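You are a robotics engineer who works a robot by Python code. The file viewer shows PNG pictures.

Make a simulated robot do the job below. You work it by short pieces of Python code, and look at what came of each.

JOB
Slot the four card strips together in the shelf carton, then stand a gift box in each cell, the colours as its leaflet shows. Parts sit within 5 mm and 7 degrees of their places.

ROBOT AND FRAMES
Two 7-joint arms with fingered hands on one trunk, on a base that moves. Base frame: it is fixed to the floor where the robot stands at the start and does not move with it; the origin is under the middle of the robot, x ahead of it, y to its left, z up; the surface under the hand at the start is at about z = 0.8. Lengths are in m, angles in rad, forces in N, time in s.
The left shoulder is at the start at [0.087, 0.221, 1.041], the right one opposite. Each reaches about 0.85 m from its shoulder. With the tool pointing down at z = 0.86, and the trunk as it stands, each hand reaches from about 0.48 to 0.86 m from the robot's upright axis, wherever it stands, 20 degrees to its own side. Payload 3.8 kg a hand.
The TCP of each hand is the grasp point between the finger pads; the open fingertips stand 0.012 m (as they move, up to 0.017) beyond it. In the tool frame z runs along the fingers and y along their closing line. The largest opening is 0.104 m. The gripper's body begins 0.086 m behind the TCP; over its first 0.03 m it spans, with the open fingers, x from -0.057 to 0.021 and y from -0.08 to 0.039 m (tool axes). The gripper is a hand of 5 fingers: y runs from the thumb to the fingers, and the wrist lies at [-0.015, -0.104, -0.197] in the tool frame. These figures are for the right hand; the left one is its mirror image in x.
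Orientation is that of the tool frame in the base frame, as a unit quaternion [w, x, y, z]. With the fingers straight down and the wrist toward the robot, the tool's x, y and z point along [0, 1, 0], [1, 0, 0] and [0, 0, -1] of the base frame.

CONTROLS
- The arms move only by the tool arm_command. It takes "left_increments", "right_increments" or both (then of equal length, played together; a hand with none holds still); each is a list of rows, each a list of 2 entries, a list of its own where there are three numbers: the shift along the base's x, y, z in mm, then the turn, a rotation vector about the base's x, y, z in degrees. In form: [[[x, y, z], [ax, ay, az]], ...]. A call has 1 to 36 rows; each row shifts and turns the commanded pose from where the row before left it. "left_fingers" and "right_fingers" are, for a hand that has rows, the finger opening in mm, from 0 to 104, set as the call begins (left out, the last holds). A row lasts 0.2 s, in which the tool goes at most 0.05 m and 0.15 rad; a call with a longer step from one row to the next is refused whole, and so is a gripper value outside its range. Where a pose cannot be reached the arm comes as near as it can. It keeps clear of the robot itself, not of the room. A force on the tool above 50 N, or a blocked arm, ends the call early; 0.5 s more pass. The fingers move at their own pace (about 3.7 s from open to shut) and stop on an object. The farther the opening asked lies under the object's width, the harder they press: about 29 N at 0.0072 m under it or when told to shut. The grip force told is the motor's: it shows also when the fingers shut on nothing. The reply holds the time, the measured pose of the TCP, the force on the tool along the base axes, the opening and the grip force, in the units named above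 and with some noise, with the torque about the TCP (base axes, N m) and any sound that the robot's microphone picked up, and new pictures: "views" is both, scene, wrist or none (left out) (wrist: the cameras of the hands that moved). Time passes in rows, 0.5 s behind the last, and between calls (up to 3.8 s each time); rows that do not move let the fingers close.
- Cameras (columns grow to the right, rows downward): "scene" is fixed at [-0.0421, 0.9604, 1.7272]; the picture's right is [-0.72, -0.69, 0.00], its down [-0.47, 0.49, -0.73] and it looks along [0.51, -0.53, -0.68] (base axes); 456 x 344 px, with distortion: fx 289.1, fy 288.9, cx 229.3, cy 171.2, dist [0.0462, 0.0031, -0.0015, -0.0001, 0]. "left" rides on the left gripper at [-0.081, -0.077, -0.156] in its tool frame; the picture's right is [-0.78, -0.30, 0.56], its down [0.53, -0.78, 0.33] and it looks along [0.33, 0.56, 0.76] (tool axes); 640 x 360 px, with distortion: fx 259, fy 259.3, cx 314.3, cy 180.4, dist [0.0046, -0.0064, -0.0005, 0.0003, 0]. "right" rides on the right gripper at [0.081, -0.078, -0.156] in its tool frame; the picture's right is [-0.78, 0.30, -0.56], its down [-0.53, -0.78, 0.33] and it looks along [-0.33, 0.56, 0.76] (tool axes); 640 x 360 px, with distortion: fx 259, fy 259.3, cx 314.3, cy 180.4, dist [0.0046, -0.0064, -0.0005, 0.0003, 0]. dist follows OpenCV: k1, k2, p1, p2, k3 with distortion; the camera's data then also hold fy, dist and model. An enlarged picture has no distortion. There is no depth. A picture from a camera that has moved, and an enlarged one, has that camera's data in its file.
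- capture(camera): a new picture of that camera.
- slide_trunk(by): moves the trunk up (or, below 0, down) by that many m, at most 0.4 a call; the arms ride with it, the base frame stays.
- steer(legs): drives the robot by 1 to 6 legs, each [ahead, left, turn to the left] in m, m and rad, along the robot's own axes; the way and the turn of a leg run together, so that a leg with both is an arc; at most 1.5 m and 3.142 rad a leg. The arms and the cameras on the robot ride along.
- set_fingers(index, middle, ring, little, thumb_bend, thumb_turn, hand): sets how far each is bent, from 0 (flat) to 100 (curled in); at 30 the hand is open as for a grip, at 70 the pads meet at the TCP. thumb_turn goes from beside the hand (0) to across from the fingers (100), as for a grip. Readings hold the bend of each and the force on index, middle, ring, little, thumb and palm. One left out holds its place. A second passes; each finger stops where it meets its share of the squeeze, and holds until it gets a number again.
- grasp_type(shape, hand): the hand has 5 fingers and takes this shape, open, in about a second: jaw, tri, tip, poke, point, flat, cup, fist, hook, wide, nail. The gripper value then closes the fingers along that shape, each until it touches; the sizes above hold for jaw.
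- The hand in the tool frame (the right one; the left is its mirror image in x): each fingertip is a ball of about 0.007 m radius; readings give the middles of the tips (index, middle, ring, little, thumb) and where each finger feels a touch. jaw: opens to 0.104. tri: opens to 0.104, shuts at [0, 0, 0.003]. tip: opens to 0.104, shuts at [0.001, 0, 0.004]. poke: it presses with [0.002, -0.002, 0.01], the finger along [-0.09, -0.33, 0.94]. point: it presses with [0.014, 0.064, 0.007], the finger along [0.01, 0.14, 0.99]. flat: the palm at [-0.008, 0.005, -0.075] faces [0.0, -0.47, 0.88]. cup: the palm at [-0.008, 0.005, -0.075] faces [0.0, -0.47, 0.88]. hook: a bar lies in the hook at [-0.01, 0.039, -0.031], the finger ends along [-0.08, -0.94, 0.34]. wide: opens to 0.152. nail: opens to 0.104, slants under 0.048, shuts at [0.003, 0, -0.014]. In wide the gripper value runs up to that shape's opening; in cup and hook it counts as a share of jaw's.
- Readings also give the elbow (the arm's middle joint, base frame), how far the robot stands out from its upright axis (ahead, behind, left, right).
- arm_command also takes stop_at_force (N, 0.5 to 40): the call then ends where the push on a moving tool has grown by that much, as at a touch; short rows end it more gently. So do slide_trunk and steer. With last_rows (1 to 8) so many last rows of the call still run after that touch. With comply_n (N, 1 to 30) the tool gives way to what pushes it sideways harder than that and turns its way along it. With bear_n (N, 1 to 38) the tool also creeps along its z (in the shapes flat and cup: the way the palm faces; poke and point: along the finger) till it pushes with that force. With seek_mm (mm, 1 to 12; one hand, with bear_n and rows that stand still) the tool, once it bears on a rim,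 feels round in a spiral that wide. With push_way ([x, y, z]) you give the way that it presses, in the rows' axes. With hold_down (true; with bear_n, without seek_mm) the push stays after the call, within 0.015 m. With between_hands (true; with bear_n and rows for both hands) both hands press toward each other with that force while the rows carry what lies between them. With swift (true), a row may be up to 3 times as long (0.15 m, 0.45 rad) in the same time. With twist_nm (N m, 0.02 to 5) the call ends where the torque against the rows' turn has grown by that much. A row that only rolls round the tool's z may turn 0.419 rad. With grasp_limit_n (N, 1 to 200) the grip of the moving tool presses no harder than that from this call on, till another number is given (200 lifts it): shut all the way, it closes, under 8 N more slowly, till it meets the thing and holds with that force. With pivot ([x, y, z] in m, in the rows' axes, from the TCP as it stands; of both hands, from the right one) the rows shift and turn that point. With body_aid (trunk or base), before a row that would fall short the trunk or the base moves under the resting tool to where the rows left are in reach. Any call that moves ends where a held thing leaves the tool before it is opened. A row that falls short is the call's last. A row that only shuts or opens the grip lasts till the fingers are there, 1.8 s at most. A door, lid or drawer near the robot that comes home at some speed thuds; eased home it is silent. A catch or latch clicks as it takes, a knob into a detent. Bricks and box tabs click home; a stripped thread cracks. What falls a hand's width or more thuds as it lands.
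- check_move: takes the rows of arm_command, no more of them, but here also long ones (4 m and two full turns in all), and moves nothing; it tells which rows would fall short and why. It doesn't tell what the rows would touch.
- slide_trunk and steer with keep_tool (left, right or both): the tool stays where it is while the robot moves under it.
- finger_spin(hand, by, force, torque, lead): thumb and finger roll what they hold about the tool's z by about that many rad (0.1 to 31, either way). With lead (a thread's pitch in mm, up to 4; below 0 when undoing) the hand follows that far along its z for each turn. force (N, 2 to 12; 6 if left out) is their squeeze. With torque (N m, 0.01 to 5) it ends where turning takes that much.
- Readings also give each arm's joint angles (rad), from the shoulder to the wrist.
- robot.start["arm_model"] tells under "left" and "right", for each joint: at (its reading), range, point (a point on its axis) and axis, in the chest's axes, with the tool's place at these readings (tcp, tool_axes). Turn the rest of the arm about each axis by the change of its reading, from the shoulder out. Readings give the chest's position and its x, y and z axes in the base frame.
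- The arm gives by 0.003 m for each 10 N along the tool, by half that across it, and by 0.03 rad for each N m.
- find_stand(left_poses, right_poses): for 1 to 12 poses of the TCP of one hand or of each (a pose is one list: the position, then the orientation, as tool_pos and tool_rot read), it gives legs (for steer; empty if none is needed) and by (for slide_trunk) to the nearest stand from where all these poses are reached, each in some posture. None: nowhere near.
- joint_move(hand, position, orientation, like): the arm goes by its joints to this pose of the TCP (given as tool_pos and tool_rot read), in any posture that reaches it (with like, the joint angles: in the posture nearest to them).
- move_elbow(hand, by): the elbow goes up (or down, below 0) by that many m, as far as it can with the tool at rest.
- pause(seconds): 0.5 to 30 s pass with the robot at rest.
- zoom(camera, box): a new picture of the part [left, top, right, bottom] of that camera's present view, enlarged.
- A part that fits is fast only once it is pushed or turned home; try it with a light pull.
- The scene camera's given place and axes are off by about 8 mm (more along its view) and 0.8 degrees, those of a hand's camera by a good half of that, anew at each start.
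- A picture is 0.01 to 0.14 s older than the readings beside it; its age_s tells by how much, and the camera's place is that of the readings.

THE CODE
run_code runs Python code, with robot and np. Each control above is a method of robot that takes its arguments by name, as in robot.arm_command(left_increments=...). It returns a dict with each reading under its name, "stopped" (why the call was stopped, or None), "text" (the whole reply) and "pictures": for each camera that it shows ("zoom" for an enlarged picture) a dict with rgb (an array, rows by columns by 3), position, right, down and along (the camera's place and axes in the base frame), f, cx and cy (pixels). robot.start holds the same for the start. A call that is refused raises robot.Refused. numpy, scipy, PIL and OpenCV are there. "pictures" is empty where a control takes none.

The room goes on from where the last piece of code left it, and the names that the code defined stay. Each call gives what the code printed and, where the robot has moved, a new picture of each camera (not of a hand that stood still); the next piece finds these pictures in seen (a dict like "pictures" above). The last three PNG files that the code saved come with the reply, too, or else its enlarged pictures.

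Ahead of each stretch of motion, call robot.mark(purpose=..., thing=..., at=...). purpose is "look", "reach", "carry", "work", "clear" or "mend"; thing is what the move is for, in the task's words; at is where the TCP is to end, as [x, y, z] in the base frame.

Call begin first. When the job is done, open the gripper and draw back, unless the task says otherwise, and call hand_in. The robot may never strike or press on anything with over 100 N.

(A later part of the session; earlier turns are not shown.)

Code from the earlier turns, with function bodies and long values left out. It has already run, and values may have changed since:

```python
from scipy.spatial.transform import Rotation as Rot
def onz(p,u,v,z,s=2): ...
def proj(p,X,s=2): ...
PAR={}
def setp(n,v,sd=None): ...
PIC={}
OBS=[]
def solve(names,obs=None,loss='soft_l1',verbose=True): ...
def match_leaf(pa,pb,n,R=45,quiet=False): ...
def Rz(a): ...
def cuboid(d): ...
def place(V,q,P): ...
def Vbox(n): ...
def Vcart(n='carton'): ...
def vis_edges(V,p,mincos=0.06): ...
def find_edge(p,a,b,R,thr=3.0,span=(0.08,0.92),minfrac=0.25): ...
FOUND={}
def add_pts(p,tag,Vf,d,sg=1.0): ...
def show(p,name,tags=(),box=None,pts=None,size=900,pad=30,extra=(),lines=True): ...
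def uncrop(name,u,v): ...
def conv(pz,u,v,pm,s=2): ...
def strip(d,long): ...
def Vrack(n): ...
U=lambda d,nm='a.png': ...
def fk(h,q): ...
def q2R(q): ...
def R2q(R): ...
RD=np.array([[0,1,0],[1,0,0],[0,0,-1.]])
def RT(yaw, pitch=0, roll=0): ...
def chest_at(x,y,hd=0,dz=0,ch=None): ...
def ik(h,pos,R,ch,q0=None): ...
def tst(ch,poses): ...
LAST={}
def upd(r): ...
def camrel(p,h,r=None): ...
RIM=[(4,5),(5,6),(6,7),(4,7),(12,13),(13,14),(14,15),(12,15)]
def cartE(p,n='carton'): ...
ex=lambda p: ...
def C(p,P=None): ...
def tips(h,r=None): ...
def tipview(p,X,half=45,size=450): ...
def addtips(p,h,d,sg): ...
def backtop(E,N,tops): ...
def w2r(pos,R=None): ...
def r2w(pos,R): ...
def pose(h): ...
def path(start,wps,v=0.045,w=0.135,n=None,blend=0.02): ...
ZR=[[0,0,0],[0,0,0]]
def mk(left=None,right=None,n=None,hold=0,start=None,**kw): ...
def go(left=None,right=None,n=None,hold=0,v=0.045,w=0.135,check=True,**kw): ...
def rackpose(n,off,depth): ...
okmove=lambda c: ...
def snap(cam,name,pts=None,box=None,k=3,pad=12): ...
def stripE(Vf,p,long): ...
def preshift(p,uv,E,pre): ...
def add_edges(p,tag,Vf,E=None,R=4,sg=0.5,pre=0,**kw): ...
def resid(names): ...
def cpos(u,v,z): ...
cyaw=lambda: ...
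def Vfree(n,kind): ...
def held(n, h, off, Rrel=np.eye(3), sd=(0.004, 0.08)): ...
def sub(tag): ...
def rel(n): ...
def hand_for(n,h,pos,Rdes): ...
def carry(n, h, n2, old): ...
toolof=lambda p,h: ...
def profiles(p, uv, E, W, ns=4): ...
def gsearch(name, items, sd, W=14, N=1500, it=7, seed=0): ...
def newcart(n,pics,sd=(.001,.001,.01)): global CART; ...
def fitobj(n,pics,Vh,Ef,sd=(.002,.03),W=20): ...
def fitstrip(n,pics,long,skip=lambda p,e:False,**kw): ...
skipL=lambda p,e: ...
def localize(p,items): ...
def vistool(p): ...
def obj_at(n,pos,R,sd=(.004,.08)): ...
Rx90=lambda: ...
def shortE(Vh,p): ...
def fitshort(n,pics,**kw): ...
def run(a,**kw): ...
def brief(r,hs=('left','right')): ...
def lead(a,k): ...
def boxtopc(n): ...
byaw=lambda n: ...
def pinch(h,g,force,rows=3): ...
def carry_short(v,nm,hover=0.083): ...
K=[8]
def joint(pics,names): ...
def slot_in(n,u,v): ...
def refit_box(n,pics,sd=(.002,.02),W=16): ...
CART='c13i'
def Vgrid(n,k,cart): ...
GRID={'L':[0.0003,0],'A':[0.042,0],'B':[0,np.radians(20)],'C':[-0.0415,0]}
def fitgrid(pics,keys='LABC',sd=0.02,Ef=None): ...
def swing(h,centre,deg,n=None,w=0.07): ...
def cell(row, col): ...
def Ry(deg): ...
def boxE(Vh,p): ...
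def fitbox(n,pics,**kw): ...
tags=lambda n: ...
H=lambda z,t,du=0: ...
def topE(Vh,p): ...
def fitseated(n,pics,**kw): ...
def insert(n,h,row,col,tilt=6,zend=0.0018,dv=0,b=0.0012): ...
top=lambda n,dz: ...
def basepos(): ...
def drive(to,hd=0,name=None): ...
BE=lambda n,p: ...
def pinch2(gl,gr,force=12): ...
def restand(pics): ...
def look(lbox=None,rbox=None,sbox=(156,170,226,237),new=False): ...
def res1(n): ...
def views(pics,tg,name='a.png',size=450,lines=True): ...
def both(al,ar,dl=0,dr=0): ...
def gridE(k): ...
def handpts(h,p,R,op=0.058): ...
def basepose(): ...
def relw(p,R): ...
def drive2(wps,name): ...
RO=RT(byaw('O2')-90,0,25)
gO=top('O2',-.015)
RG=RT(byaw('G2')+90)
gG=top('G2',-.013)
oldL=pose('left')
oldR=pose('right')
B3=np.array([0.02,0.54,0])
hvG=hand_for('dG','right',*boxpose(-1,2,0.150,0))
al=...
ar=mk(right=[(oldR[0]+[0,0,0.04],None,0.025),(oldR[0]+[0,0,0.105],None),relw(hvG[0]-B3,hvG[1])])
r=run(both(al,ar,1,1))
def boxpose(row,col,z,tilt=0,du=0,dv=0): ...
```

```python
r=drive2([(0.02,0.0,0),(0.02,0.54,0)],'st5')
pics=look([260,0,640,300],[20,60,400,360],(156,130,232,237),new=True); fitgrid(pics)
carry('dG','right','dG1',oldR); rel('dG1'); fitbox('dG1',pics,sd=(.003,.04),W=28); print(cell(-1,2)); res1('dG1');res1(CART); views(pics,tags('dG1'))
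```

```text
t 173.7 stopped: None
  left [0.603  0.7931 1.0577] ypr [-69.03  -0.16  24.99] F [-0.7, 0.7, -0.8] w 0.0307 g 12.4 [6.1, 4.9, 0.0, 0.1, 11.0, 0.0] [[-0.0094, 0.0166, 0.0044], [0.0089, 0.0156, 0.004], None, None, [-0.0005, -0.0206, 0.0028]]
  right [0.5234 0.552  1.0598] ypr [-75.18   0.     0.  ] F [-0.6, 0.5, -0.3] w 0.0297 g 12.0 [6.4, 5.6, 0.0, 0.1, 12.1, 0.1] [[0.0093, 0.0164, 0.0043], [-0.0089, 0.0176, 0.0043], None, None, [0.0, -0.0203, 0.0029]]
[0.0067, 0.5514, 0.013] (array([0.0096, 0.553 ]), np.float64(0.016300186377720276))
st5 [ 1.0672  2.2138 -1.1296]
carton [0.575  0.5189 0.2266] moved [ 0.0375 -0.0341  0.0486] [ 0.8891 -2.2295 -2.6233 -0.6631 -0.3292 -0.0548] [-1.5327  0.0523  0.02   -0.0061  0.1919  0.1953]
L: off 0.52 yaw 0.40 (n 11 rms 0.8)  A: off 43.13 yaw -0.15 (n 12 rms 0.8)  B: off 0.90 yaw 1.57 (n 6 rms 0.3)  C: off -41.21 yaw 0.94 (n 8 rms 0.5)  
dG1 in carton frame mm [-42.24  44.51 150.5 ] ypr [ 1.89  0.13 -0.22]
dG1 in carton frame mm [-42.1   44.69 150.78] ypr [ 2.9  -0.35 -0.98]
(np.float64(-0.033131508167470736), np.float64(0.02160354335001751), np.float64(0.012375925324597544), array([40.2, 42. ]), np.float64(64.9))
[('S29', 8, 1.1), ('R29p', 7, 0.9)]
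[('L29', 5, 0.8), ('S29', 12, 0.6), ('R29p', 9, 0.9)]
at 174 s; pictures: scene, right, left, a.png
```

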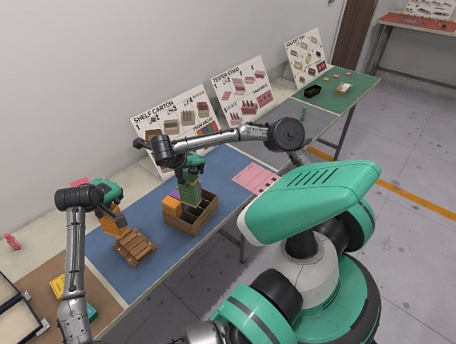

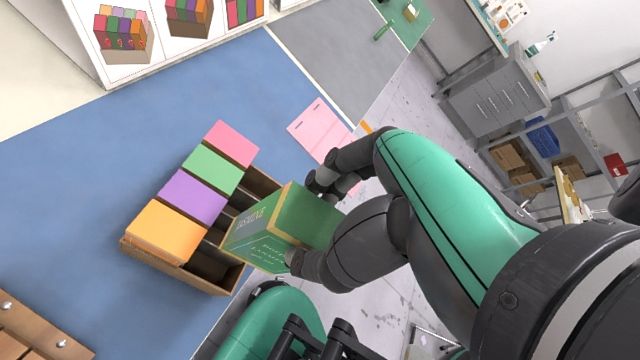

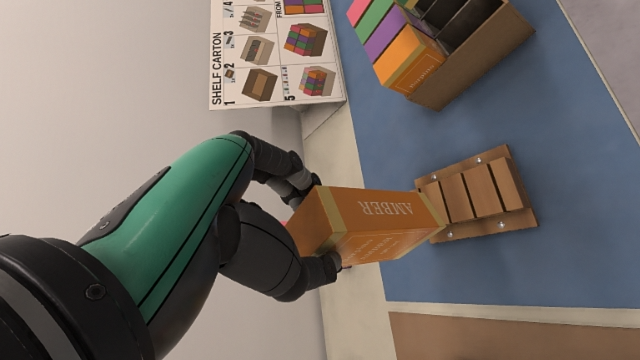

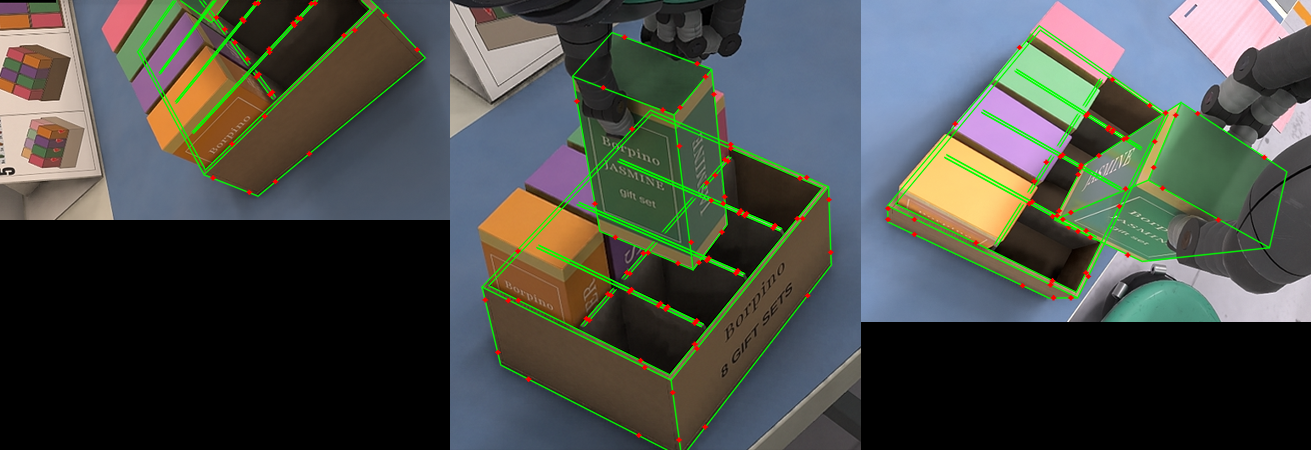

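```python
SEAT={}
def Vseat(k,cart): return lambda P: place(cuboid(P['bdim'])@Rz(P[k][2]).T+[P[k][0],P[k][1],0.0038],P[cart],P)
def seat(k,row,col):
    u,v,y,_,_=cell(row,col); setp(k,[u,v,y],[.002,.002,.03]); SEAT[k]=(row,col)
for c_ in(1,2,3,4): seat(f'back{c_}',1,c_)
HELD=[]
def occl(p,V,E,skip=None):
    B=[Vseat(k,CART)(PAR) for k in SEAT if k!=skip]+[Vfree(n,'box')(PAR) for n in HELD if n!=skip]; c=C(p)['position']; out=[]; Hh,Ww=p['rgb'].shape[:2]; cp=C(p)
    for e in E:
        s=np.linspace(*(e[2] if len(e)>2 else(.06,.94)),40); X=V[e[0]]+np.outer(s,V[e[1]]-V[e[0]]); uv=proj(cp,X,1); ok=(uv>3).all(1)&(uv<[Ww-3,Hh-3]).all(1)
        for b in B:
            o=b.mean(0); A=np.array([b[0]-b[3],b[0]-b[1],b[4]-b[0]]); h=np.linalg.norm(A,axis=1); A=A/h[:,None]; h=h/2+0.0004
            x=(X-o)@A.T; d=(c-X)@A.T; t1=(-h-x)/d; t2=(h-x)/d; ok&=~((np.minimum(t1,t2).max(1)<np.maximum(t1,t2).min(1))&(np.maximum(t1,t2).min(1)>0))
        best=(0,0);i=0
        while i<40:
            j=i
            while j<40 and ok[j]: j+=1
            if j-i>best[1]-best[0]: best=(i,j)
            i=j+1
        if best[1]-best[0]>=6 and np.linalg.norm(uv[best[0]]-uv[best[1]-1])>12: out.append((e[0],e[1],(s[best[0]],s[best[1]-1])))
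    return out
def cartE(p,n='carton'): V=Vcart(n)(PAR); return occl(p,V,sorted(set(vis_edges(V,C(p))+RIM)))
def fitgrid(pics,keys='LABC',sd=0.01):
    for k in keys:
        n=f'g{k}{K[0]}'; setp(n,GRID[k],[.0005,.01]); Vf=Vgrid(n,k,CART); Es=[occl(p,Vf(PAR),gridE(k)) for p in pics]
        it=[(p,Vf,E) for p,E in zip(pics,Es) if E]
        if it: gsearch(n,it,[.0004,sd if k!='L' else .003])
        for Rr in(1.6,1.2):
            for p,E in zip(pics,Es): add_edges(p,n,Vf,E,R=Rr,minfrac=.4)
            if sub(n): solve([n],sub(n),verbose=False)
        GRID[k]=PAR[n].copy(); rr=[o[2](PAR,{m:C(PIC[m]) for m in o[1]}) for o in sub(n)]; rr=np.concatenate(rr) if rr else np.zeros(1)
        print(f'{k}: off {1000*GRID[k][0]:.2f} yaw {np.degrees(GRID[k][1]):.2f} (n {len(rr)//2} rms {np.sqrt((rr**2).mean()):.1f})',end='  ')
    print()
def fitseats(pics):
    for k in SEAT:
        OBS[:]=[o for o in OBS if o[0][0]!=k]; Vf=Vseat(k,CART); Es=[occl(p,Vf(PAR),RIM[:4],k) for p in pics]; it=[(p,Vf,E) for p,E in zip(pics,Es) if E]
        if it: gsearch(k,it,[.001,.001,.015])
        for p,E in zip(pics,Es): add_edges(p,k,Vf,E,R=1.6,minfrac=.4,sg=1.0)
        if sub(k): solve([k],sub(k),verbose=False)
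def fitbox(n,pics,lower=True,**kw):
    Vh=Vfree(n,'box'); pp=[p for p in pics if occl(p,Vh(PAR),boxE(Vh,p),n)]
    fitobj(n,pp,Vh,lambda p:occl(p,Vh(PAR),boxE(Vh,p) if lower else topE(Vh,p),n),**kw)
    for p in pics: FOUND.setdefault((n,p['name']),([],[],Vh,[]))
    return rel(n)
def measure(prev,h,n,old,lbox,rbox,sbox=(156,140,232,237),lower=True,**kw):
    carry(prev,h,n,old); HELD[:]=[n]; rel(n); pics=look(lbox,rbox,sbox,**kw); fitbox(n,pics,lower); fitgrid(pics); fitseats(pics)
    joint(pics,[n,CART]+[f'g{k}{K[0]}' for k in 'LABC']+list(SEAT)); rel(n); res1(n); res1(CART)
    for k in 'LABC': GRID[k]=PAR[f'g{k}{K[0]}'].copy()
    return pics
old=toolof(pics[2],'right')
w0=hand_for('dG1','right',*boxpose(-1,2,0.11,4,du=-.003)); w1=hand_for('dG1','right',*boxpose(-1,2,0.084,4,du=0))
r=run(mk(right=[(*w0,0.02),(*w1,0.01)],w=0.06))
pics=measure('dG1','right','dG2',old,[260,0,640,180],[20,20,400,360]); print(cell(-1,2)); views(pics,tags('dG2'))
print({k:(PAR[k]*[1000,1000,57.3]).round(1) for k in SEAT})
```

```text
t 175.3 stopped: None
  right [0.5306 0.53   0.9922] ypr [-77.27   1.35   3.38] F [-0.7, 0.0, 0.1] w 0.0297 g 11.7 [6.5, 5.7, 0.0, 0.0, 12.0, 0.0] [[0.0086, 0.0167, 0.0044], [-0.0092, 0.0172, 0.0036], None, None, [0.0003, -0.02, 0.0031]]
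dG2 in carton frame mm [-33.78  23.55  83.44] ypr [ 0.79 -3.75  0.31]
carton [0.5749 0.5189 0.226 ] moved [-0.1107  0.0122 -0.0321] [-0.1599 -2.9957 -2.2537 -0.6627 -0.1751  0.2508] [ 1.4837 -2.4854  1.5501 -0.7123 -0.4159  0.2528]
dG2 in carton frame mm [-34.34  21.04  83.44] ypr [ 0.94 -3.77  0.12]
L: off 0.53 yaw 0.35 (n 6 rms 0.4)  A: off 43.06 yaw -0.05 (n 9 rms 0.5)  B: off 0.90 yaw 1.57 (n 0 rms 0.0)  C: off -41.05 yaw 1.16 (n 4 rms 0.3)  
dG2 in carton frame mm [-34.22  20.91  83.18] ypr [ 0.94 -3.78  0.19]
[('L30', 2, 1.6), ('S30', 8, 1.1), ('R30p', 7, 1.2)]
[('L30', 5, 0.8), ('S30', 11, 0.6), ('R30p', 6, 0.7)]
(np.float64(-0.03316191001559835), np.float64(0.021527901943980667), np.float64(0.01321498053722133), array([40.1, 41.8]), np.float64(64.8))
{'back1': array([34.2, 63.6, -0.6]), 'back2': array([33.1, 22.4, -1. ]), 'back3': array([ 33.6, -19.3,   0.8]), 'back4': array([ 34.8, -63.4,   0.1])}
at 175 s; pictures: scene, right, a.png
```

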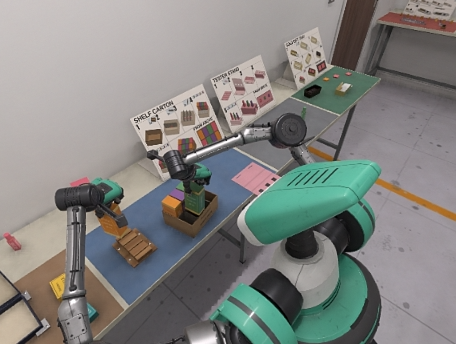

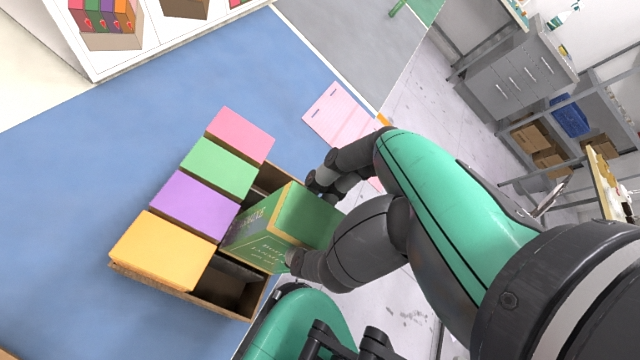

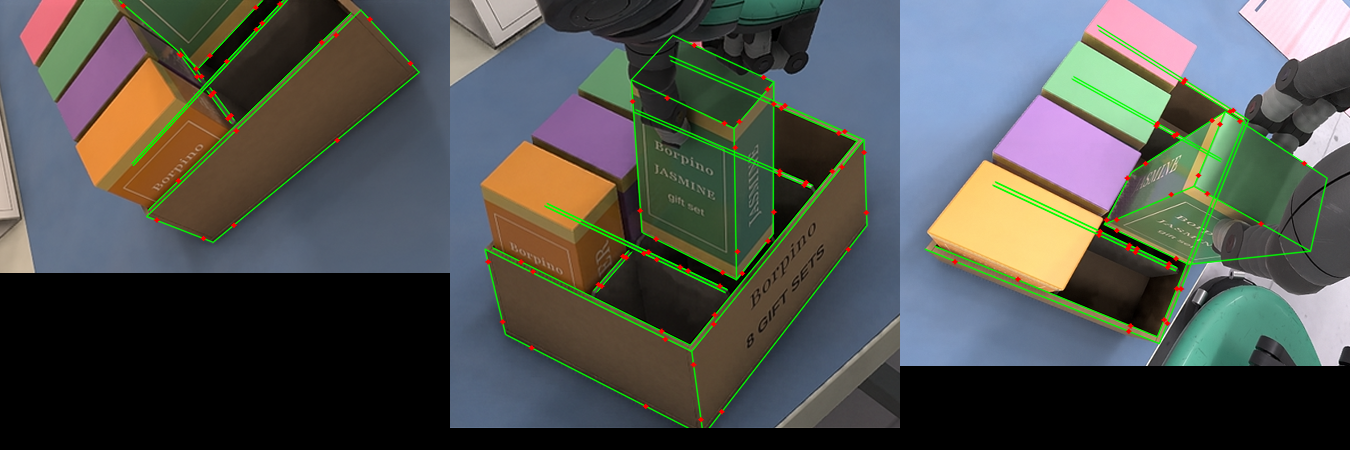

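```python
def insertF(n,h,col,tilt=4,zend=0.0018,b=0.0007):
    H=lambda z,t,du=0:hand_for(n,h,*boxpose(-1,col,z,t,du=du))
    W=[(*H(0.0805,tilt,b),0.004),(*H(0.0757,tilt,b),0.003),(*H(0.0742,tilt,-b),0.002),(*H(0.069,tilt*.8,-b*.5),0.003),(*H(0.058,0),0.005),(*H(zend,0),0.006)]
    return run(mk(**{h:W},w=0.05),stop_at_force=4)
old=toolof(pics[2],'right')
r=insertF('dG2','right',2)
pics=measure('dG2','right','dG3',old,[260,0,640,180],[20,20,400,360],(156,165,232,237),lower=False); views(pics,tags('dG3'),lines=False)
```

```text
t 179.8 stopped: None
  right [0.539  0.5303 0.9131] ypr [-77.43   0.9    0.21] F [0.2, -0.4, 3.2] w 0.0293 g 11.8 [7.1, 5.6, 0.0, 0.0, 12.2, 0.0] [[0.0089, 0.0162, 0.004], [-0.0083, 0.0172, 0.0036], None, None, [0.0004, -0.0196, 0.0029]]
dG3 in carton frame mm [-31.97  18.48   3.89] ypr [ 0.85 -0.6  -0.19]
carton [0.5747 0.519  0.2274] moved [-0.2482  0.116   0.0782] [-1.2231 -0.9528 -0.1293  0.0926  0.1621  0.4752] [ 0.5944 -5.3742  1.118  -1.4978 -0.5152  0.8837]
dG3 in carton frame mm [-31.54  18.93   2.53] ypr [ 1.3  -0.3  -0.29]
L: off 0.34 yaw 0.61 (n 4 rms 1.4)  A: off 42.86 yaw -0.18 (n 11 rms 1.0)  B: off 0.90 yaw 1.57 (n 0 rms 0.0)  C: off -41.31 yaw 0.86 (n 5 rms 0.7)  
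dG3 in carton frame mm [-30.66  18.47   2.82] ypr [ 1.57 -0.75 -0.56]
[('L31', 2, 0.3), ('S31', 6, 1.1), ('R31p', 4, 0.7)]
[('L31', 5, 1.4), ('S31', 10, 0.6), ('R31p', 6, 1.5)]
at 180 s; pictures: scene, right, a.png
```

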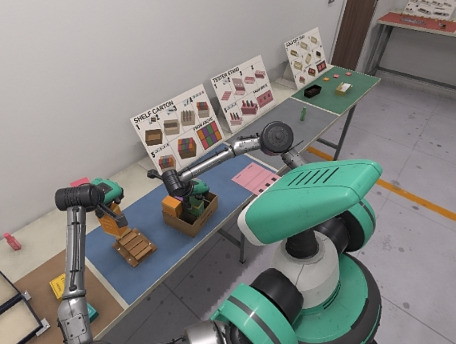

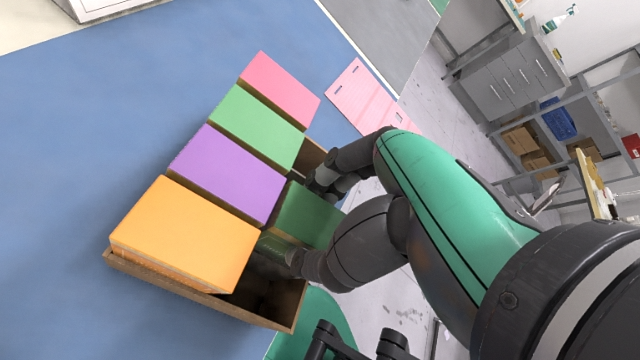

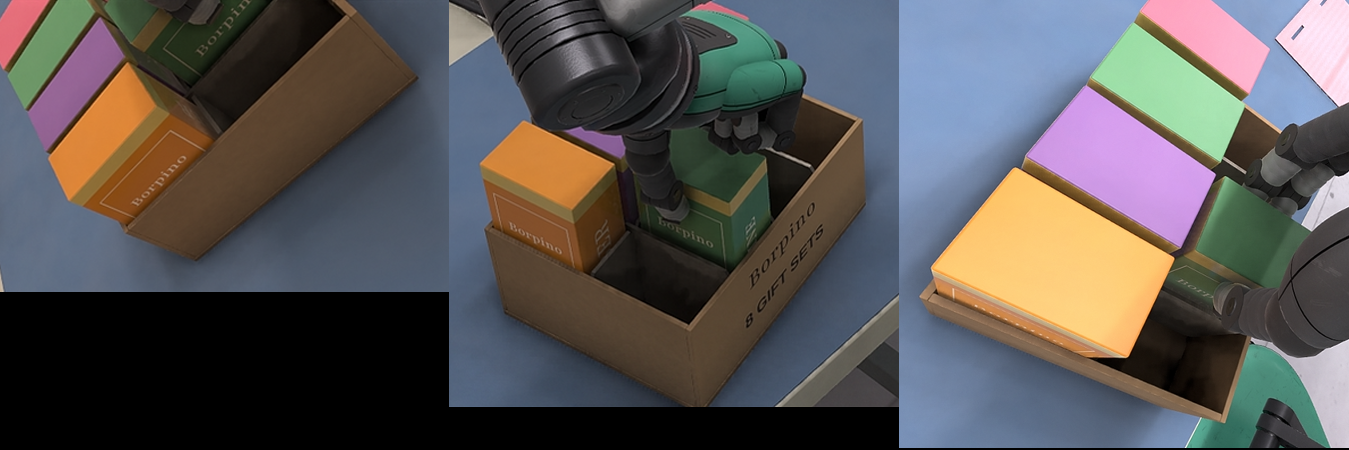

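```python
seat('front2',-1,2)
Ld=snap('left','Ld',box=[270,160,470,290],k=2); Sd=snap('scene','Sd',box=[75,188,151,245],k=6)
carry('dO','left','dO1',oldL); HELD[:]=['dO1']; rel('dO1'); fitbox('dO1',[Ld,Sd],sd=(.003,.04),W=28); res1('dO1'); old=toolof(Ld,'left')
pr,_=pose('right')
robot.mark(purpose='clear',thing='second green gift box',at=[0.52,0.27,1.0])
r=upd(robot.arm_command(right_increments=[ZR],right_fingers=47)); brief(r,['right'])
assert r['right_grasp_force']<1
w0=hand_for('dO1','left',*boxpose(-1,4,0.150,4,du=-.006,dv=-.003)); w1=hand_for('dO1','left',*boxpose(-1,4,0.084,4,du=0))
robot.mark(purpose='carry',thing='second orange gift box',at=w2r(hand_for('dO1','left',*boxpose(-1,4,0.0038))[0]).tolist())
a=both(mk(left=[(*w0,0.04),(*w1,0.016)]),mk(right=[(pr+[0,0,0.045],None,0.028),(np.array([0.52,0.27,1.0]),RT(15))]),dl=5)
r=run(a)
pics=measure('dO1','left','dO2',old,[270,100,590,360],[0,0,320,280]); print(cell(-1,4)); views(pics,tags('dO2'))
print({k:(PAR[k]*[1000,1000,57.3]).round(1) for k in SEAT})
```

```text
dO1 in carton frame mm [ 88.67 261.19 148.2 ] ypr [ 8.1  -0.06 -0.22]
dO1 in carton frame mm [ 90.08 260.88 146.12] ypr [ 8.01  0.78 -0.18]
[('Ld', 8, 1.4), ('Sd', 5, 1.5)]
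t 181.4 stopped: None
  right [0.5376 0.5302 0.9114] ypr [-77.43   0.91   0.1 ] F [0.47, -0.2, 0.67] w 0.0465 g 0.1 [0.0, 0.0, 0.0, 0.0, 0.0, 0.0] 
t 185.9 stopped: None
  left [0.5474 0.4486 0.996 ] ypr [-76.55  -0.13  29.62] F [-0.6, 0.5, -1.1] w 0.0301 g 12.4 [5.6, 5.2, 0.0, 0.1, 10.9, 0.1] [[-0.0086, 0.017, 0.0042], [0.0095, 0.0162, 0.0045], None, None, [0.0001, -0.0194, 0.0022]]
  right [0.52   0.2704 1.0004] ypr [14.64  0.11 -0.23] F [-0.3, 0.9, -0.7] w 0.0465 g 0.1 [0.0, 0.0, 0.0, 0.1, 0.1, 0.0] 
dO2 in carton frame mm [-32.24 -62.49  84.48] ypr [ 0.56 -3.86 -0.14]
carton [0.5749 0.5189 0.224 ] moved [ 0.0976 -0.0753 -0.0823] [-0.2487 -1.5696  1.3446 -0.7616  0.3986  0.2069] [ 0.3046  0.7734  0.5625  0.2138 -0.1491  0.1185]
dO2 in carton frame mm [-34.04 -63.67  86.56] ypr [ 1.44 -4.32 -1.12]
L: off 0.64 yaw 0.44 (n 4 rms 0.2)  A: off 42.94 yaw 0.20 (n 5 rms 0.3)  B: off 0.85 yaw 1.67 (n 5 rms 0.9)  C: off -41.33 yaw 1.07 (n 6 rms 0.1)  
dO2 in carton frame mm [-33.94 -63.58  86.4 ] ypr [ 1.42 -4.31 -1.1 ]
[('L32', 8, 0.7), ('S32', 7, 0.9), ('R32p', 7, 0.9)]
[('L32', 4, 0.9), ('S32', 9, 0.7), ('R32p', 7, 0.4)]
(np.float64(-0.03278070459512208), np.float64(-0.06295054088524184), np.float64(0.009159646121617718), array([40.7, 39.6]), np.float64(65.6))
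{'back1': array([34.3, 63.6, -0.2]), 'back2': array([33.1, 22.3, -0.6]), 'back3': array([ 33.7, -19.2,   0.9]), 'back4': array([ 34.9, -62.9,   0.4]), 'front2': array([-31.9,  20.2,   1.4])}
at 186 s; pictures: scene, right, left, a.png
```

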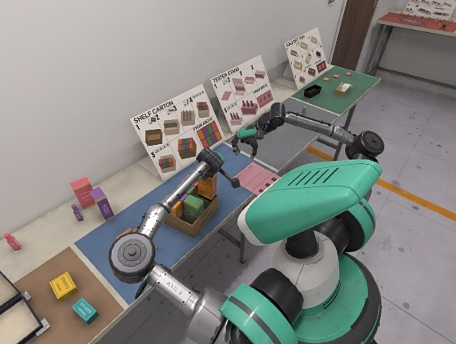

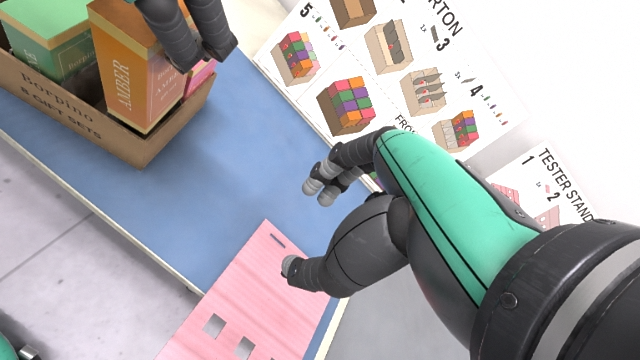

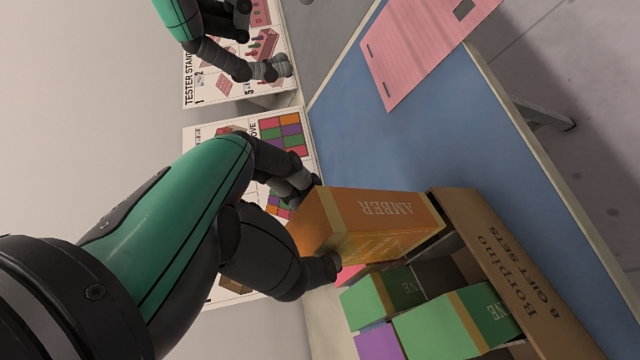

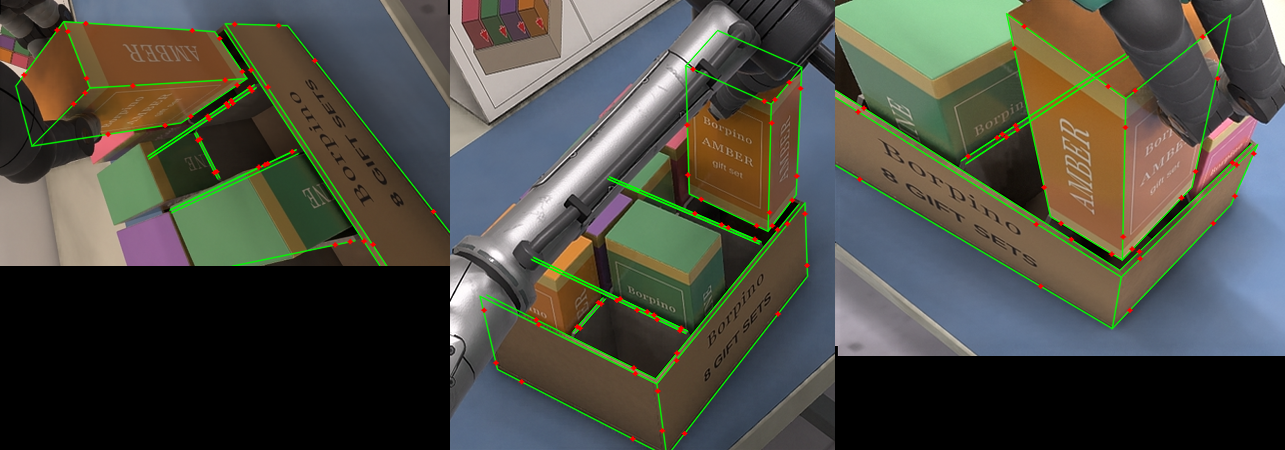

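```python
old=toolof(pics[0],'left')
r=insertF('dO2','left',4)
pics=measure('dO2','left','dO3',old,[270,100,590,360],[0,0,320,280],(156,165,232,237),lower=False); views(pics,tags('dO3'),lines=False)
RR=RT(byaw('R2')-180,0,25); gR=top('R2',-.009); RP=RT(byaw('P2'),8); gP=top('P2',-.009)
print(PAR['R2'],PAR['P2']); print(handpts('left',gR,RR,0.08).round(3))
poses=[('R2','left',gR,RR),('R2up','left',gR+[-.02,0,.14],RR),('P2','right',gP,RP),('P2up','right',gP+[-0.02,0,.1],RP)]
for b in[(0.14,.78,-20),(0.15,.8,-10),(0.18,.8,0),(0.12,.85,-25)]:
    print(b);tst(chest_at(*b),poses)
```

```text
t 191.1 stopped: stopped in row 20 (left hand): the force on the tool changed by as much as was asked; the 
  left [0.5582 0.4483 0.9128] ypr [-77.61   0.96  25.44] F [0.0, -0.4, 1.8] w 0.0305 g 12.4 [5.9, 5.5, 0.0, 0.0, 11.7, 0.1] [[-0.0092, 0.0163, 0.0046], [0.0093, 0.0158, 0.0041], None, None, [0.0017, -0.0192, 0.0028]]
dO3 in carton frame mm [-31.46 -64.31   2.87] ypr [ 0.35 -0.14  0.04]
carton [0.5749 0.519  0.2244] moved [-0.0297  0.0727  0.0156] [ 2.1699 -1.9799  0.5896 -0.8848 -0.4672  0.1637] [ 0.0293  0.2453 -0.3258  0.2332 -0.1067 -0.0111]
dO3 in carton frame mm [-31.03 -61.79   3.84] ypr [ 0.09 -0.14  0.82]
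L: off 0.38 yaw 0.43 (n 4 rms 0.3)  A: off 42.91 yaw 0.07 (n 4 rms 0.0)  B: off 0.68 yaw 1.24 (n 5 rms 0.7)  C: off -40.86 yaw 0.01 (n 7 rms 0.9)  
dO3 in carton frame mm [-30.99 -62.05   3.94] ypr [ 0.11 -0.16  0.73]
[('L33', 5, 1.7), ('S33', 5, 0.5), ('R33p', 3, 0.4)]
[('L33', 4, 1.1), ('S33', 8, 1.0), ('R33p', 7, 1.2)]
[0.9274 0.7602 1.3785] [ 0.8274  0.7436 -0.1388]
[[0.898 0.697 0.906]
 [0.93  0.69  0.922]
 [0.876 0.701 0.94 ]
 [0.95  0.71  0.984]
 [0.933 0.713 1.02 ]
 [0.853 0.735 1.01 ]
 [0.923 0.721 1.043]
 [0.958 0.836 1.016]
 [0.945 0.838 1.043]
 [0.883 0.85  0.996]
 [0.94  0.827 0.914]
 [0.92  0.833 0.959]
 [0.879 0.876 1.099]
 [0.806 0.863 1.021]]
(0.14, 0.78, -20)
R2        left   err 0.000 marg 0.65(j6) [ 1.62  0.54 -0.77  0.84  1.46 -1.36 -1.41] elb [0.59 0.99 1.  ]
R2up      left   err 0.000 marg 0.44(j6) [ 1.9   0.47 -0.75  0.72  1.43 -1.56 -1.33] elb [0.59 0.97 1.08]
P2        right  err 0.000 marg 0.15(j2) [ 1.96 -0.25 -1.57  0.86  1.02 -1.16  1.02] elb [0.44 0.54 1.07]
P2up      right  err 0.000 marg 0.17(j2) [ 2.18 -0.23 -1.56  0.87  1.24 -1.25  0.96] elb [0.42 0.54 1.13]
(0.15, 0.8, -10)
R2        left   err 0.000 marg 0.33(j4) [ 1.81  0.11 -0.82  0.36  1.45 -1.31 -1.6 ] elb [0.56 0.96 1.05]
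R2up      left   err 0.005 marg 0.16(j4) [ 2.12  0.06 -1.11  0.19  1.75 -1.43 -1.54] elb [0.55 0.94 1.13]
P2        right  err 0.000 marg 0.56(j2) [ 1.84  0.15 -1.4   1.28  0.82 -1.36  1.11] elb [0.48 0.5  1.04]
P2up      right  err 0.000 marg 0.51(j6) [ 1.99  0.15 -1.31  1.28  0.94 -1.5   1.04] elb [0.48 0.5  1.09]
(0.18, 0.8, 0)
R2        left   err 0.006 marg 0.16(j4) [ 1.92 -0.13 -1.45  0.2   2.11 -1.2  -1.67] elb [0.55 0.95 1.07]
R2up      left   err 0.012 marg 0.16(j4) [ 2.14 -0.13 -1.33  0.19  2.02 -1.36 -1.53] elb [0.54 0.95 1.13]
P2        right  err 0.000 marg 0.49(j6) [ 1.79  0.5  -1.35  1.66  0.79 -1.51  1.23] elb [0.54 0.47 1.03]
P2up      right  err 0.000 marg 0.40(j6) [ 2.03  0.49 -1.36  1.64  1.   -1.61  1.2 ] elb [0.53 0.47 1.1 ]
(0.12, 0.85, -25)
R2        left   err 0.000 marg 0.63(j4) [ 1.69  0.46 -0.77  0.67  1.41 -1.31 -1.43] elb [0.58 1.   1.02]
R2up      left   err 0.000 marg 0.46(j4) [ 1.99  0.38 -0.78  0.5   1.38 -1.5  -1.37] elb [0.58 0.98 1.1 ]
P2        right  err 0.000 marg 0.08(j2) [ 1.95 -0.32 -1.57  0.64  1.13 -1.03  0.79] elb [0.4  0.61 1.07]
P2up      right  err 0.000 marg 0.11(j2) [ 2.16 -0.29 -1.56  0.67  1.32 -1.15  0.75] elb [0.39 0.61 1.13]
at 191 s; pictures: scene, left, a.png
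```

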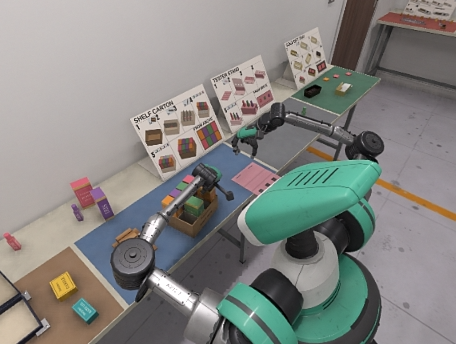

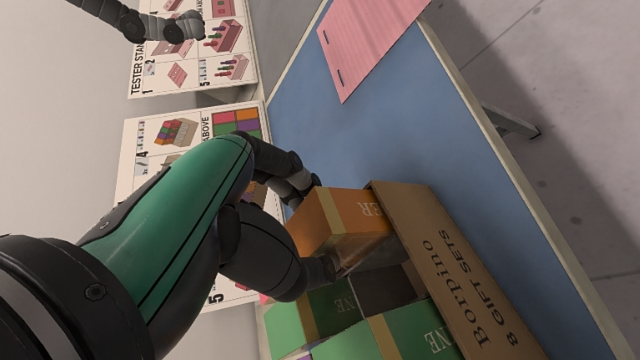

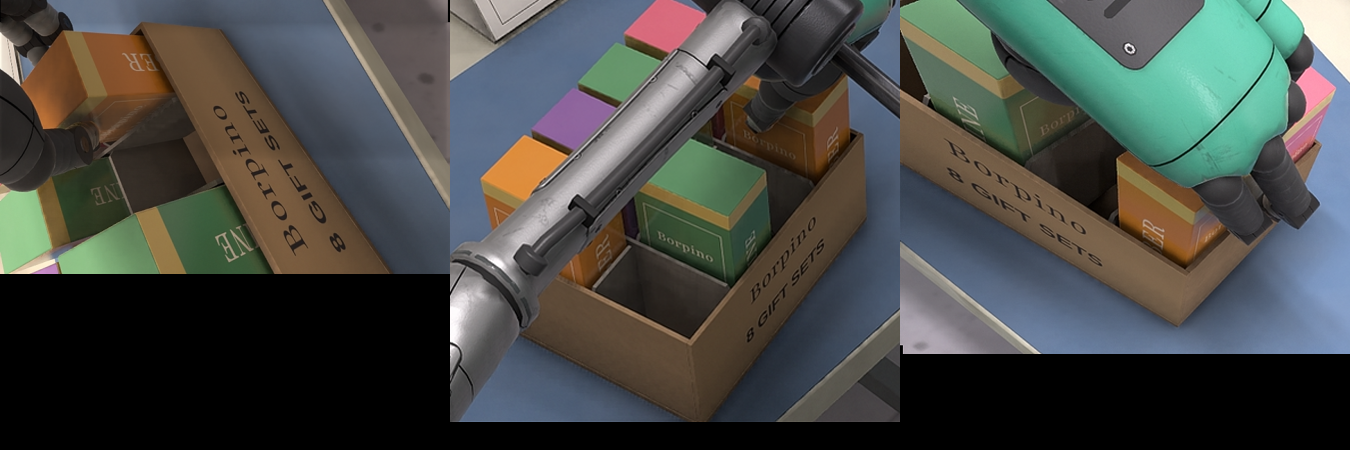

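```python
seat('front4',-1,4); HELD[:]=[]
RR=RT(byaw('R2')-90,4); gR=top('R2',-.0045); RP=RT(byaw('P2'),4); gP=top('P2',-.0055)
B4=np.array([0.16,0.66])
tst(chest_at(*B4),[('R2','left',gR,RR),('R2up','left',gR+[-.01,0,.06],RR),('P2','right',gP,RP),('P2up','right',gP+[-0.0,0,.07],RP)]); print(handpts('left',gR,RR,0.056)[:,0].max())
pl,_=pose('left')
robot.mark(purpose='clear',thing='second orange gift box',at=w2r(pl+[0,0,0.05]).tolist())
r=upd(robot.arm_command(left_increments=[ZR],left_fingers=46)); brief(r,['left'])
assert r['left_grasp_force']<1
robot.mark(purpose='reach',thing='second purple gift box',at=w2r(gP).tolist())
b4=np.r_[B4,0]
a=both(mk(left=[(pl+[-0.005,0,0.05],None,0.028),relw(np.array([0.80,1.02,1.0])-b4,RR)]),mk(right=[relw(gP+[-0.01,0,0.06]-b4,RP)]),dr=5)
r=run(a,right_fingers=78)
if not r['stopped']: r=drive2([(*B4,0)],'st6')
```

```text
R2        left   err 0.000 marg 0.64(j2) [ 1.62  0.23 -0.83  0.96  0.74 -1.28  0.31] elb [0.53 0.93 1.  ]
R2up      left   err 0.000 marg 0.64(j6) [ 1.74  0.24 -0.85  0.96  0.81 -1.37  0.32] elb [0.54 0.93 1.03]
P2        right  err 0.000 marg 0.41(j2) [ 1.88  0.   -1.42  1.12  0.86 -1.48  1.23] elb [0.54 0.47 1.06]
P2up      right  err 0.000 marg 0.38(j2) [ 2.1  -0.03 -1.53  1.02  1.11 -1.46  1.19] elb [0.53 0.48 1.12]
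0.985693086860248
t 192.3 stopped: None
  left [0.5562 0.4486 0.9132] ypr [-77.72   0.98  25.44] F [-0.17, 0.07, 0.88] w 0.0461 g 0.1 [0.1, 0.0, 0.1, 0.0, 0.0, 0.0] 
t 196.2 stopped: None
  left [0.6417 0.9224 0.9999] ypr [-9.97 -3.74 -0.  ] F [0.1, -0.3, 0.5] w 0.0463 g 0.0 [0.0, 0.0, 0.0, 0.1, 0.0, 0.1] 
  right [0.6659 0.648  0.9777] ypr [-6.8  -3.98 -0.01] F [0.4, -0.9, -1.2] w 0.0797 g 0.0 [0.0, 0.0, 0.0, 0.0, 0.0, 0.1] 
t 198.6 stopped: None
  left [0.8011 1.0147 0.9992] ypr [-10.97  -3.81   0.12] F [-0.1, -0.8, 0.1] w 0.0463 g 0.0 [0.0, 0.0, 0.1, 0.0, 0.1, 0.0] 
  right [0.8175 0.7386 0.9758] ypr [-7.95 -3.99 -0.13] F [0.1, 0.6, -0.6] w 0.0797 g 0.0 [0.0, 0.0, 0.0, 0.0, 0.1, 0.0] 
[0.1564, 0.6562, -0.007] (array([0.1624, 0.656 ]), np.float64(-0.002199996450676974))
at 199 s; pictures: scene, right, left
```

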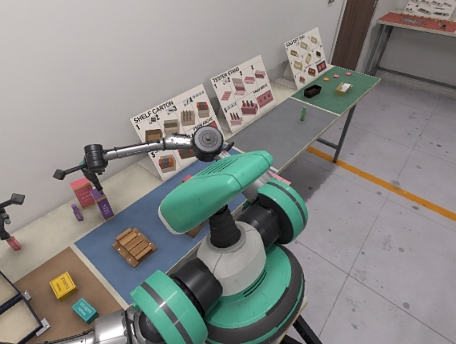

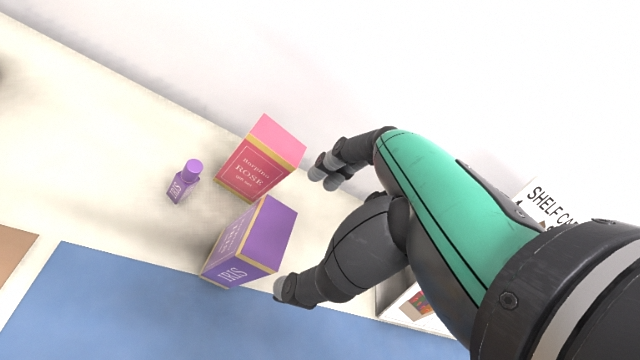

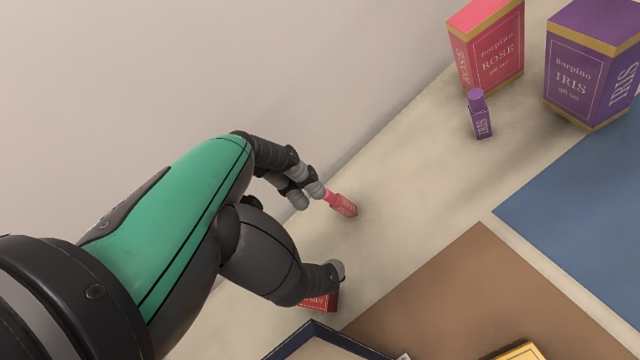

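```python
Le=snap('left','Le',box=[420,0,640,150],k=2); Re=snap('right','Re',box=[150,100,330,300],k=2); Se=snap('scene','Se',box=[58,170,134,227],k=6); pe=[Le,Se,Re]
print(gsearch('st6',[(p,Vbox(n),BE(n,p)) for p in(Le,Re) for n in('P2','R2')],[.003,.003,.003],W=24),PAR['st6'])
for n,m in(('eP','P2'),('eR','R2')): obj_at(n,np.r_[PAR[m][:2],PAR['z0']],Rz(PAR[m][2]))
HELD[:]=['eP','eR']
for i in range(2):
    for n in HELD: fitbox(n,pe,sd=(.0015,.01))
    joint(pe,['eP','eR','st6'])
for n in HELD: print(n,PAR[n]); res1(n)
print(PAR['st6'],PAR['n_Le'],PAR['n_Re'])
ftop=lambda n:Vfree(n,'box')(PAR)[4:].mean(0); fyaw=lambda n:np.degrees(Rot.from_rotvec(PAR[n][3:]).as_euler('ZYX')[0])
print(ftop('eP'),ftop('eR'),fyaw('eP'),fyaw('eR'))
pw=dict(seen['left'],cam='left',stand='st6'); print('wall',onz(C(pw),380,131,.799,1),onz(C(pw),445,70,.799,1))
views(pe,['eP','eR'])
```

```text
0.5726548944186151 [ 0.0022  0.0023 -0.0028]
eP in carton frame mm [293.48 163.28  -0.05] ypr [-21.17   1.25  -0.41]
eR in carton frame mm [397.34 157.26   0.17] ypr [66.05 -0.02 -0.05]
eP in carton frame mm [293.22 163.67   0.68] ypr [-20.92   1.22  -0.37]
eR in carton frame mm [397.4  157.56   0.31] ypr [66.47 -0.01 -0.38]
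eP [ 0.8244  0.7436  0.8016 -0.0052  0.0211 -0.141 ]
[('Le', 8, 0.8), ('Se', 7, 0.6), ('Re', 9, 0.6)]
eR [ 0.9273  0.7608  0.8012 -0.006  -0.0054  1.3843]
[('Le', 7, 1.1), ('Se', 6, 0.8), ('Re', 7, 0.4)]
[0.0018 0.0002 0.0004] [ 0.0004 -0.0005 -0.0009 -0.0003 -0.0004 -0.0002] [ 0.0003 -0.0001  0.0003 -0.0002  0.0003  0.0001]
[0.8271 0.7441 0.9239] [0.9264 0.761  0.9235] -8.084128777345747 79.31636565948614
wall [1.0005 0.909  0.799 ] [1.0028 0.7723 0.799 ]
at 199 s; pictures: a.png
```

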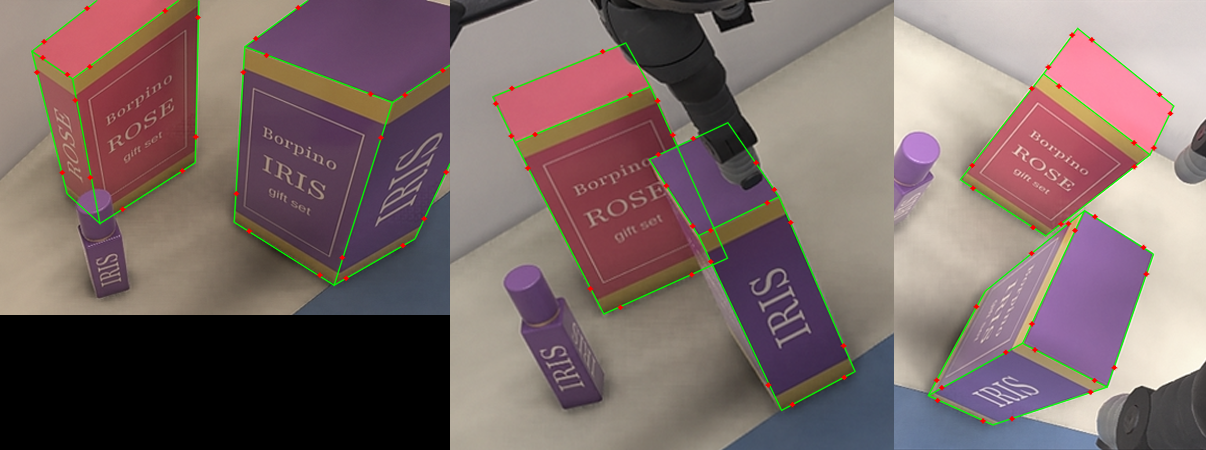

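```python
RP=RT(fyaw('eP'),3); gP=ftop('eP')-[0,0,0.007]; RR=RT(fyaw('eR')-90,4); gR=ftop('eR')-[0,0,0.0055]+0.0015*RR[:,1]
r=run(mk(right=[(gP+[0,0,0.03],RP,0.02),(gP,None,0.012)])); print(gP)
assert not r['stopped'] and not r.get('right_touch')
r=pinch('right',gP,12,rows=5); oldR=pose('right')
```

```text
t 200.2 stopped: None
  right [0.8249 0.745  0.9168] ypr [-7.68 -3.    0.12] F [-0.1, 0.2, 0.1] w 0.0797 g 0.0 [0.0, 0.0, 0.1, 0.1, 0.0, 0.0] 
[0.8271 0.7441 0.9169]
t 201.6 stopped: None
  right [0.8287 0.7445 0.9176] ypr [-7.93 -2.91  0.2 ] F [0.21, 0.12, -0.01] w 0.062 g 0.5 [0.5, 0.1, 0.0, 0.0, 0.5, 0.0] [[0.0075, 0.0297, 0.004], None, None, None, [-0.0003, -0.0329, 0.0042]]
at 202 s; pictures: scene, right
```

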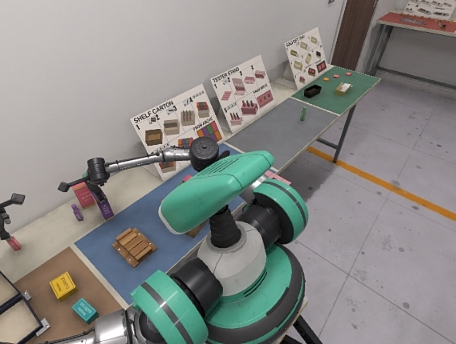

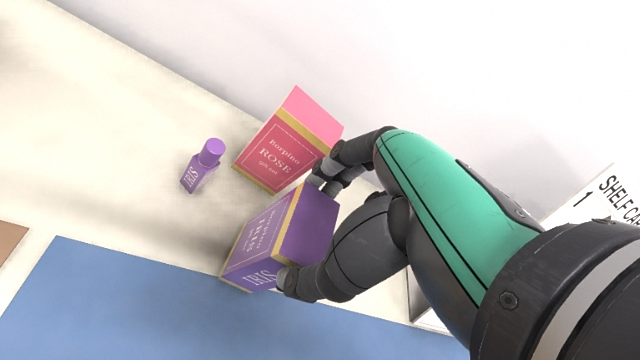

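```python
B5=np.array([0.02,0.56,0])
hvP=hand_for('eP','right',*boxpose(-1,3,0.150,4,du=-.004))
robot.mark(purpose='reach',thing='second rose gift box',at=w2r(gR).tolist())
ar=mk(right=[(oldR[0]+[-0.004,0,0.04],None,0.025),(oldR[0]+[-0.05,-0.05,0.13],None),relw(hvP[0]-B5,hvP[1])])
al=mk(left=[(gR+[-0.008,0.005,0.05],RR,0.04),(gR+[-0.002,0,0.028],None,0.014)])
r=run(both(al,ar,8,2),left_fingers=52)
Lf=snap('left','Lf',box=[260,120,480,320],k=2)
setp('eR2',PAR['eR'],[.003]*3+[.005]*3); HELD[:]=['eR2']; fitbox('eR2',[Lf],sd=(.0015,.003)); res1('eR2'); print(ftop('eR2'),ftop('eR'))
show(Lf,'a.png',['eR2'],size=500)
```

```text
t 206.3 stopped: None
  left [0.9255 0.7616 0.9447] ypr [-10.94  -3.81   0.12] F [-0.3, 1.0, -0.4] w 0.051 g 0.1 [0.1, 0.1, 0.0, 0.0, 0.0, 0.0] 
  right [0.6793 0.5822 1.0671] ypr [13.75 -8.29  0.39] F [0.6, 0.2, -0.4] w 0.0551 g 12.1 [5.7, 5.5, 0.0, 0.1, 11.2, 0.1] [[0.008, 0.0283, 0.004], [-0.0097, 0.0283, 0.0036], None, None, [-0.0003, -0.0338, 0.0042]]
eR2 in carton frame mm [397.8  157.21  -0.13] ypr [66.64 -0.14 -0.32]
[('Lf', 9, 0.6)]
[0.9273 0.7604 0.9229] [0.9264 0.761  0.9235]
at 206 s; pictures: scene, right, left, a.png
```

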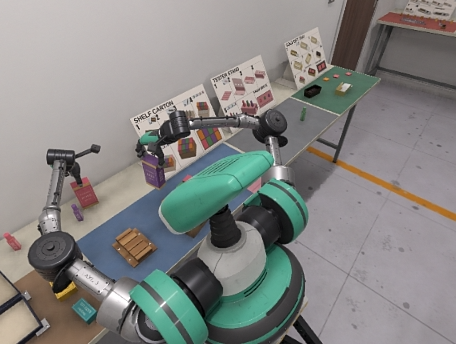

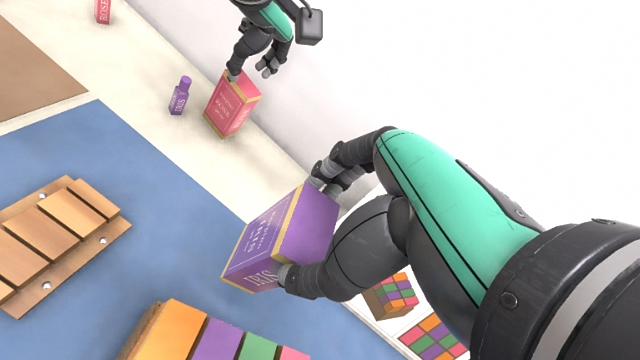

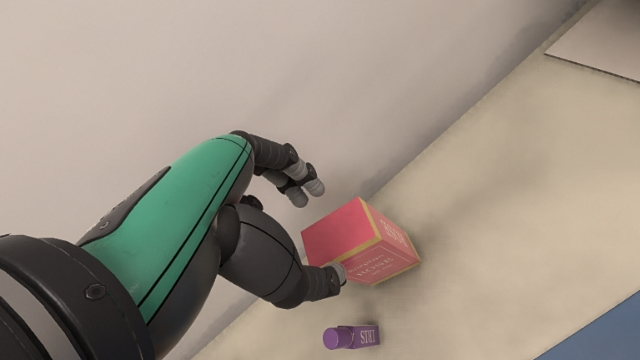

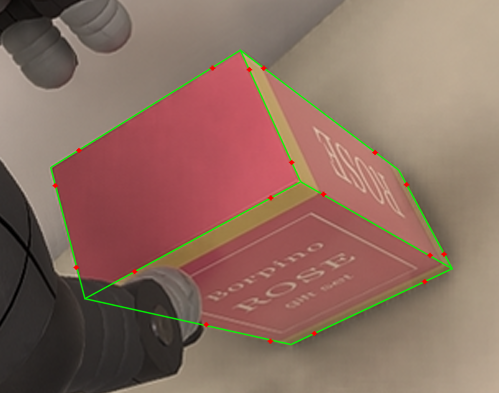

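```python
gR=(ftop('eR')+ftop('eR2'))/2-[0,0,0.0055]+0.0015*RR[:,1]
r=run(mk(left=[(gR,RR,0.012)])); print(gR)
assert not r['stopped'] and not r.get('left_touch') and np.linalg.norm(r['left_ft_force'])<3
r=pinch('left',(gR+pose('left')[0])/2,12,rows=5); oldL=pose('left')
assert r.get('left_touch')
robot.mark(purpose='carry',thing='second purple and rose gift boxes',at=w2r(hvP[0]-[0,0,0.13]).tolist())
a=mk(left=[(oldL[0]+[-0.006,0,0.04],None,0.025),(oldL[0]+[-0.06,0.0,0.125],None),relw([0.56,0.22,1.05],RT(-40,4))])
r=run(lead(a,2))
```

```text
t 207.5 stopped: None
  left [0.927  0.7595 0.9191] ypr [-10.51  -4.18  -0.35] F [-0.5, -0.1, 0.1] w 0.051 g 0.1 [0.0, 0.0, 0.0, 0.0, 0.0, 0.0] 
[0.9283 0.7604 0.9178]
t 209.0 stopped: None
  left [0.9275 0.7594 0.9179] ypr [-10.51  -4.18  -0.35] F [-0.08, 0.12, -0.22] w 0.0327 g 11.8 [5.4, 5.2, 0.1, 0.1, 10.4, 0.0] [[-0.0088, 0.0174, 0.0043], [0.0088, 0.0185, 0.0031], None, None, [0.0004, -0.0194, 0.0033]]
t 212.6 stopped: None
  left [0.728  0.8732 1.0526] ypr [-40.12  -4.11  -0.14] F [-0.7, 0.2, -0.7] w 0.0315 g 11.6 [5.7, 5.2, 0.0, 0.0, 11.0, 0.0] [[-0.0094, 0.0177, 0.0044], [0.0087, 0.0174, 0.0027], None, None, [0.0001, -0.0195, 0.0024]]
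at 213 s; pictures: scene, left
```

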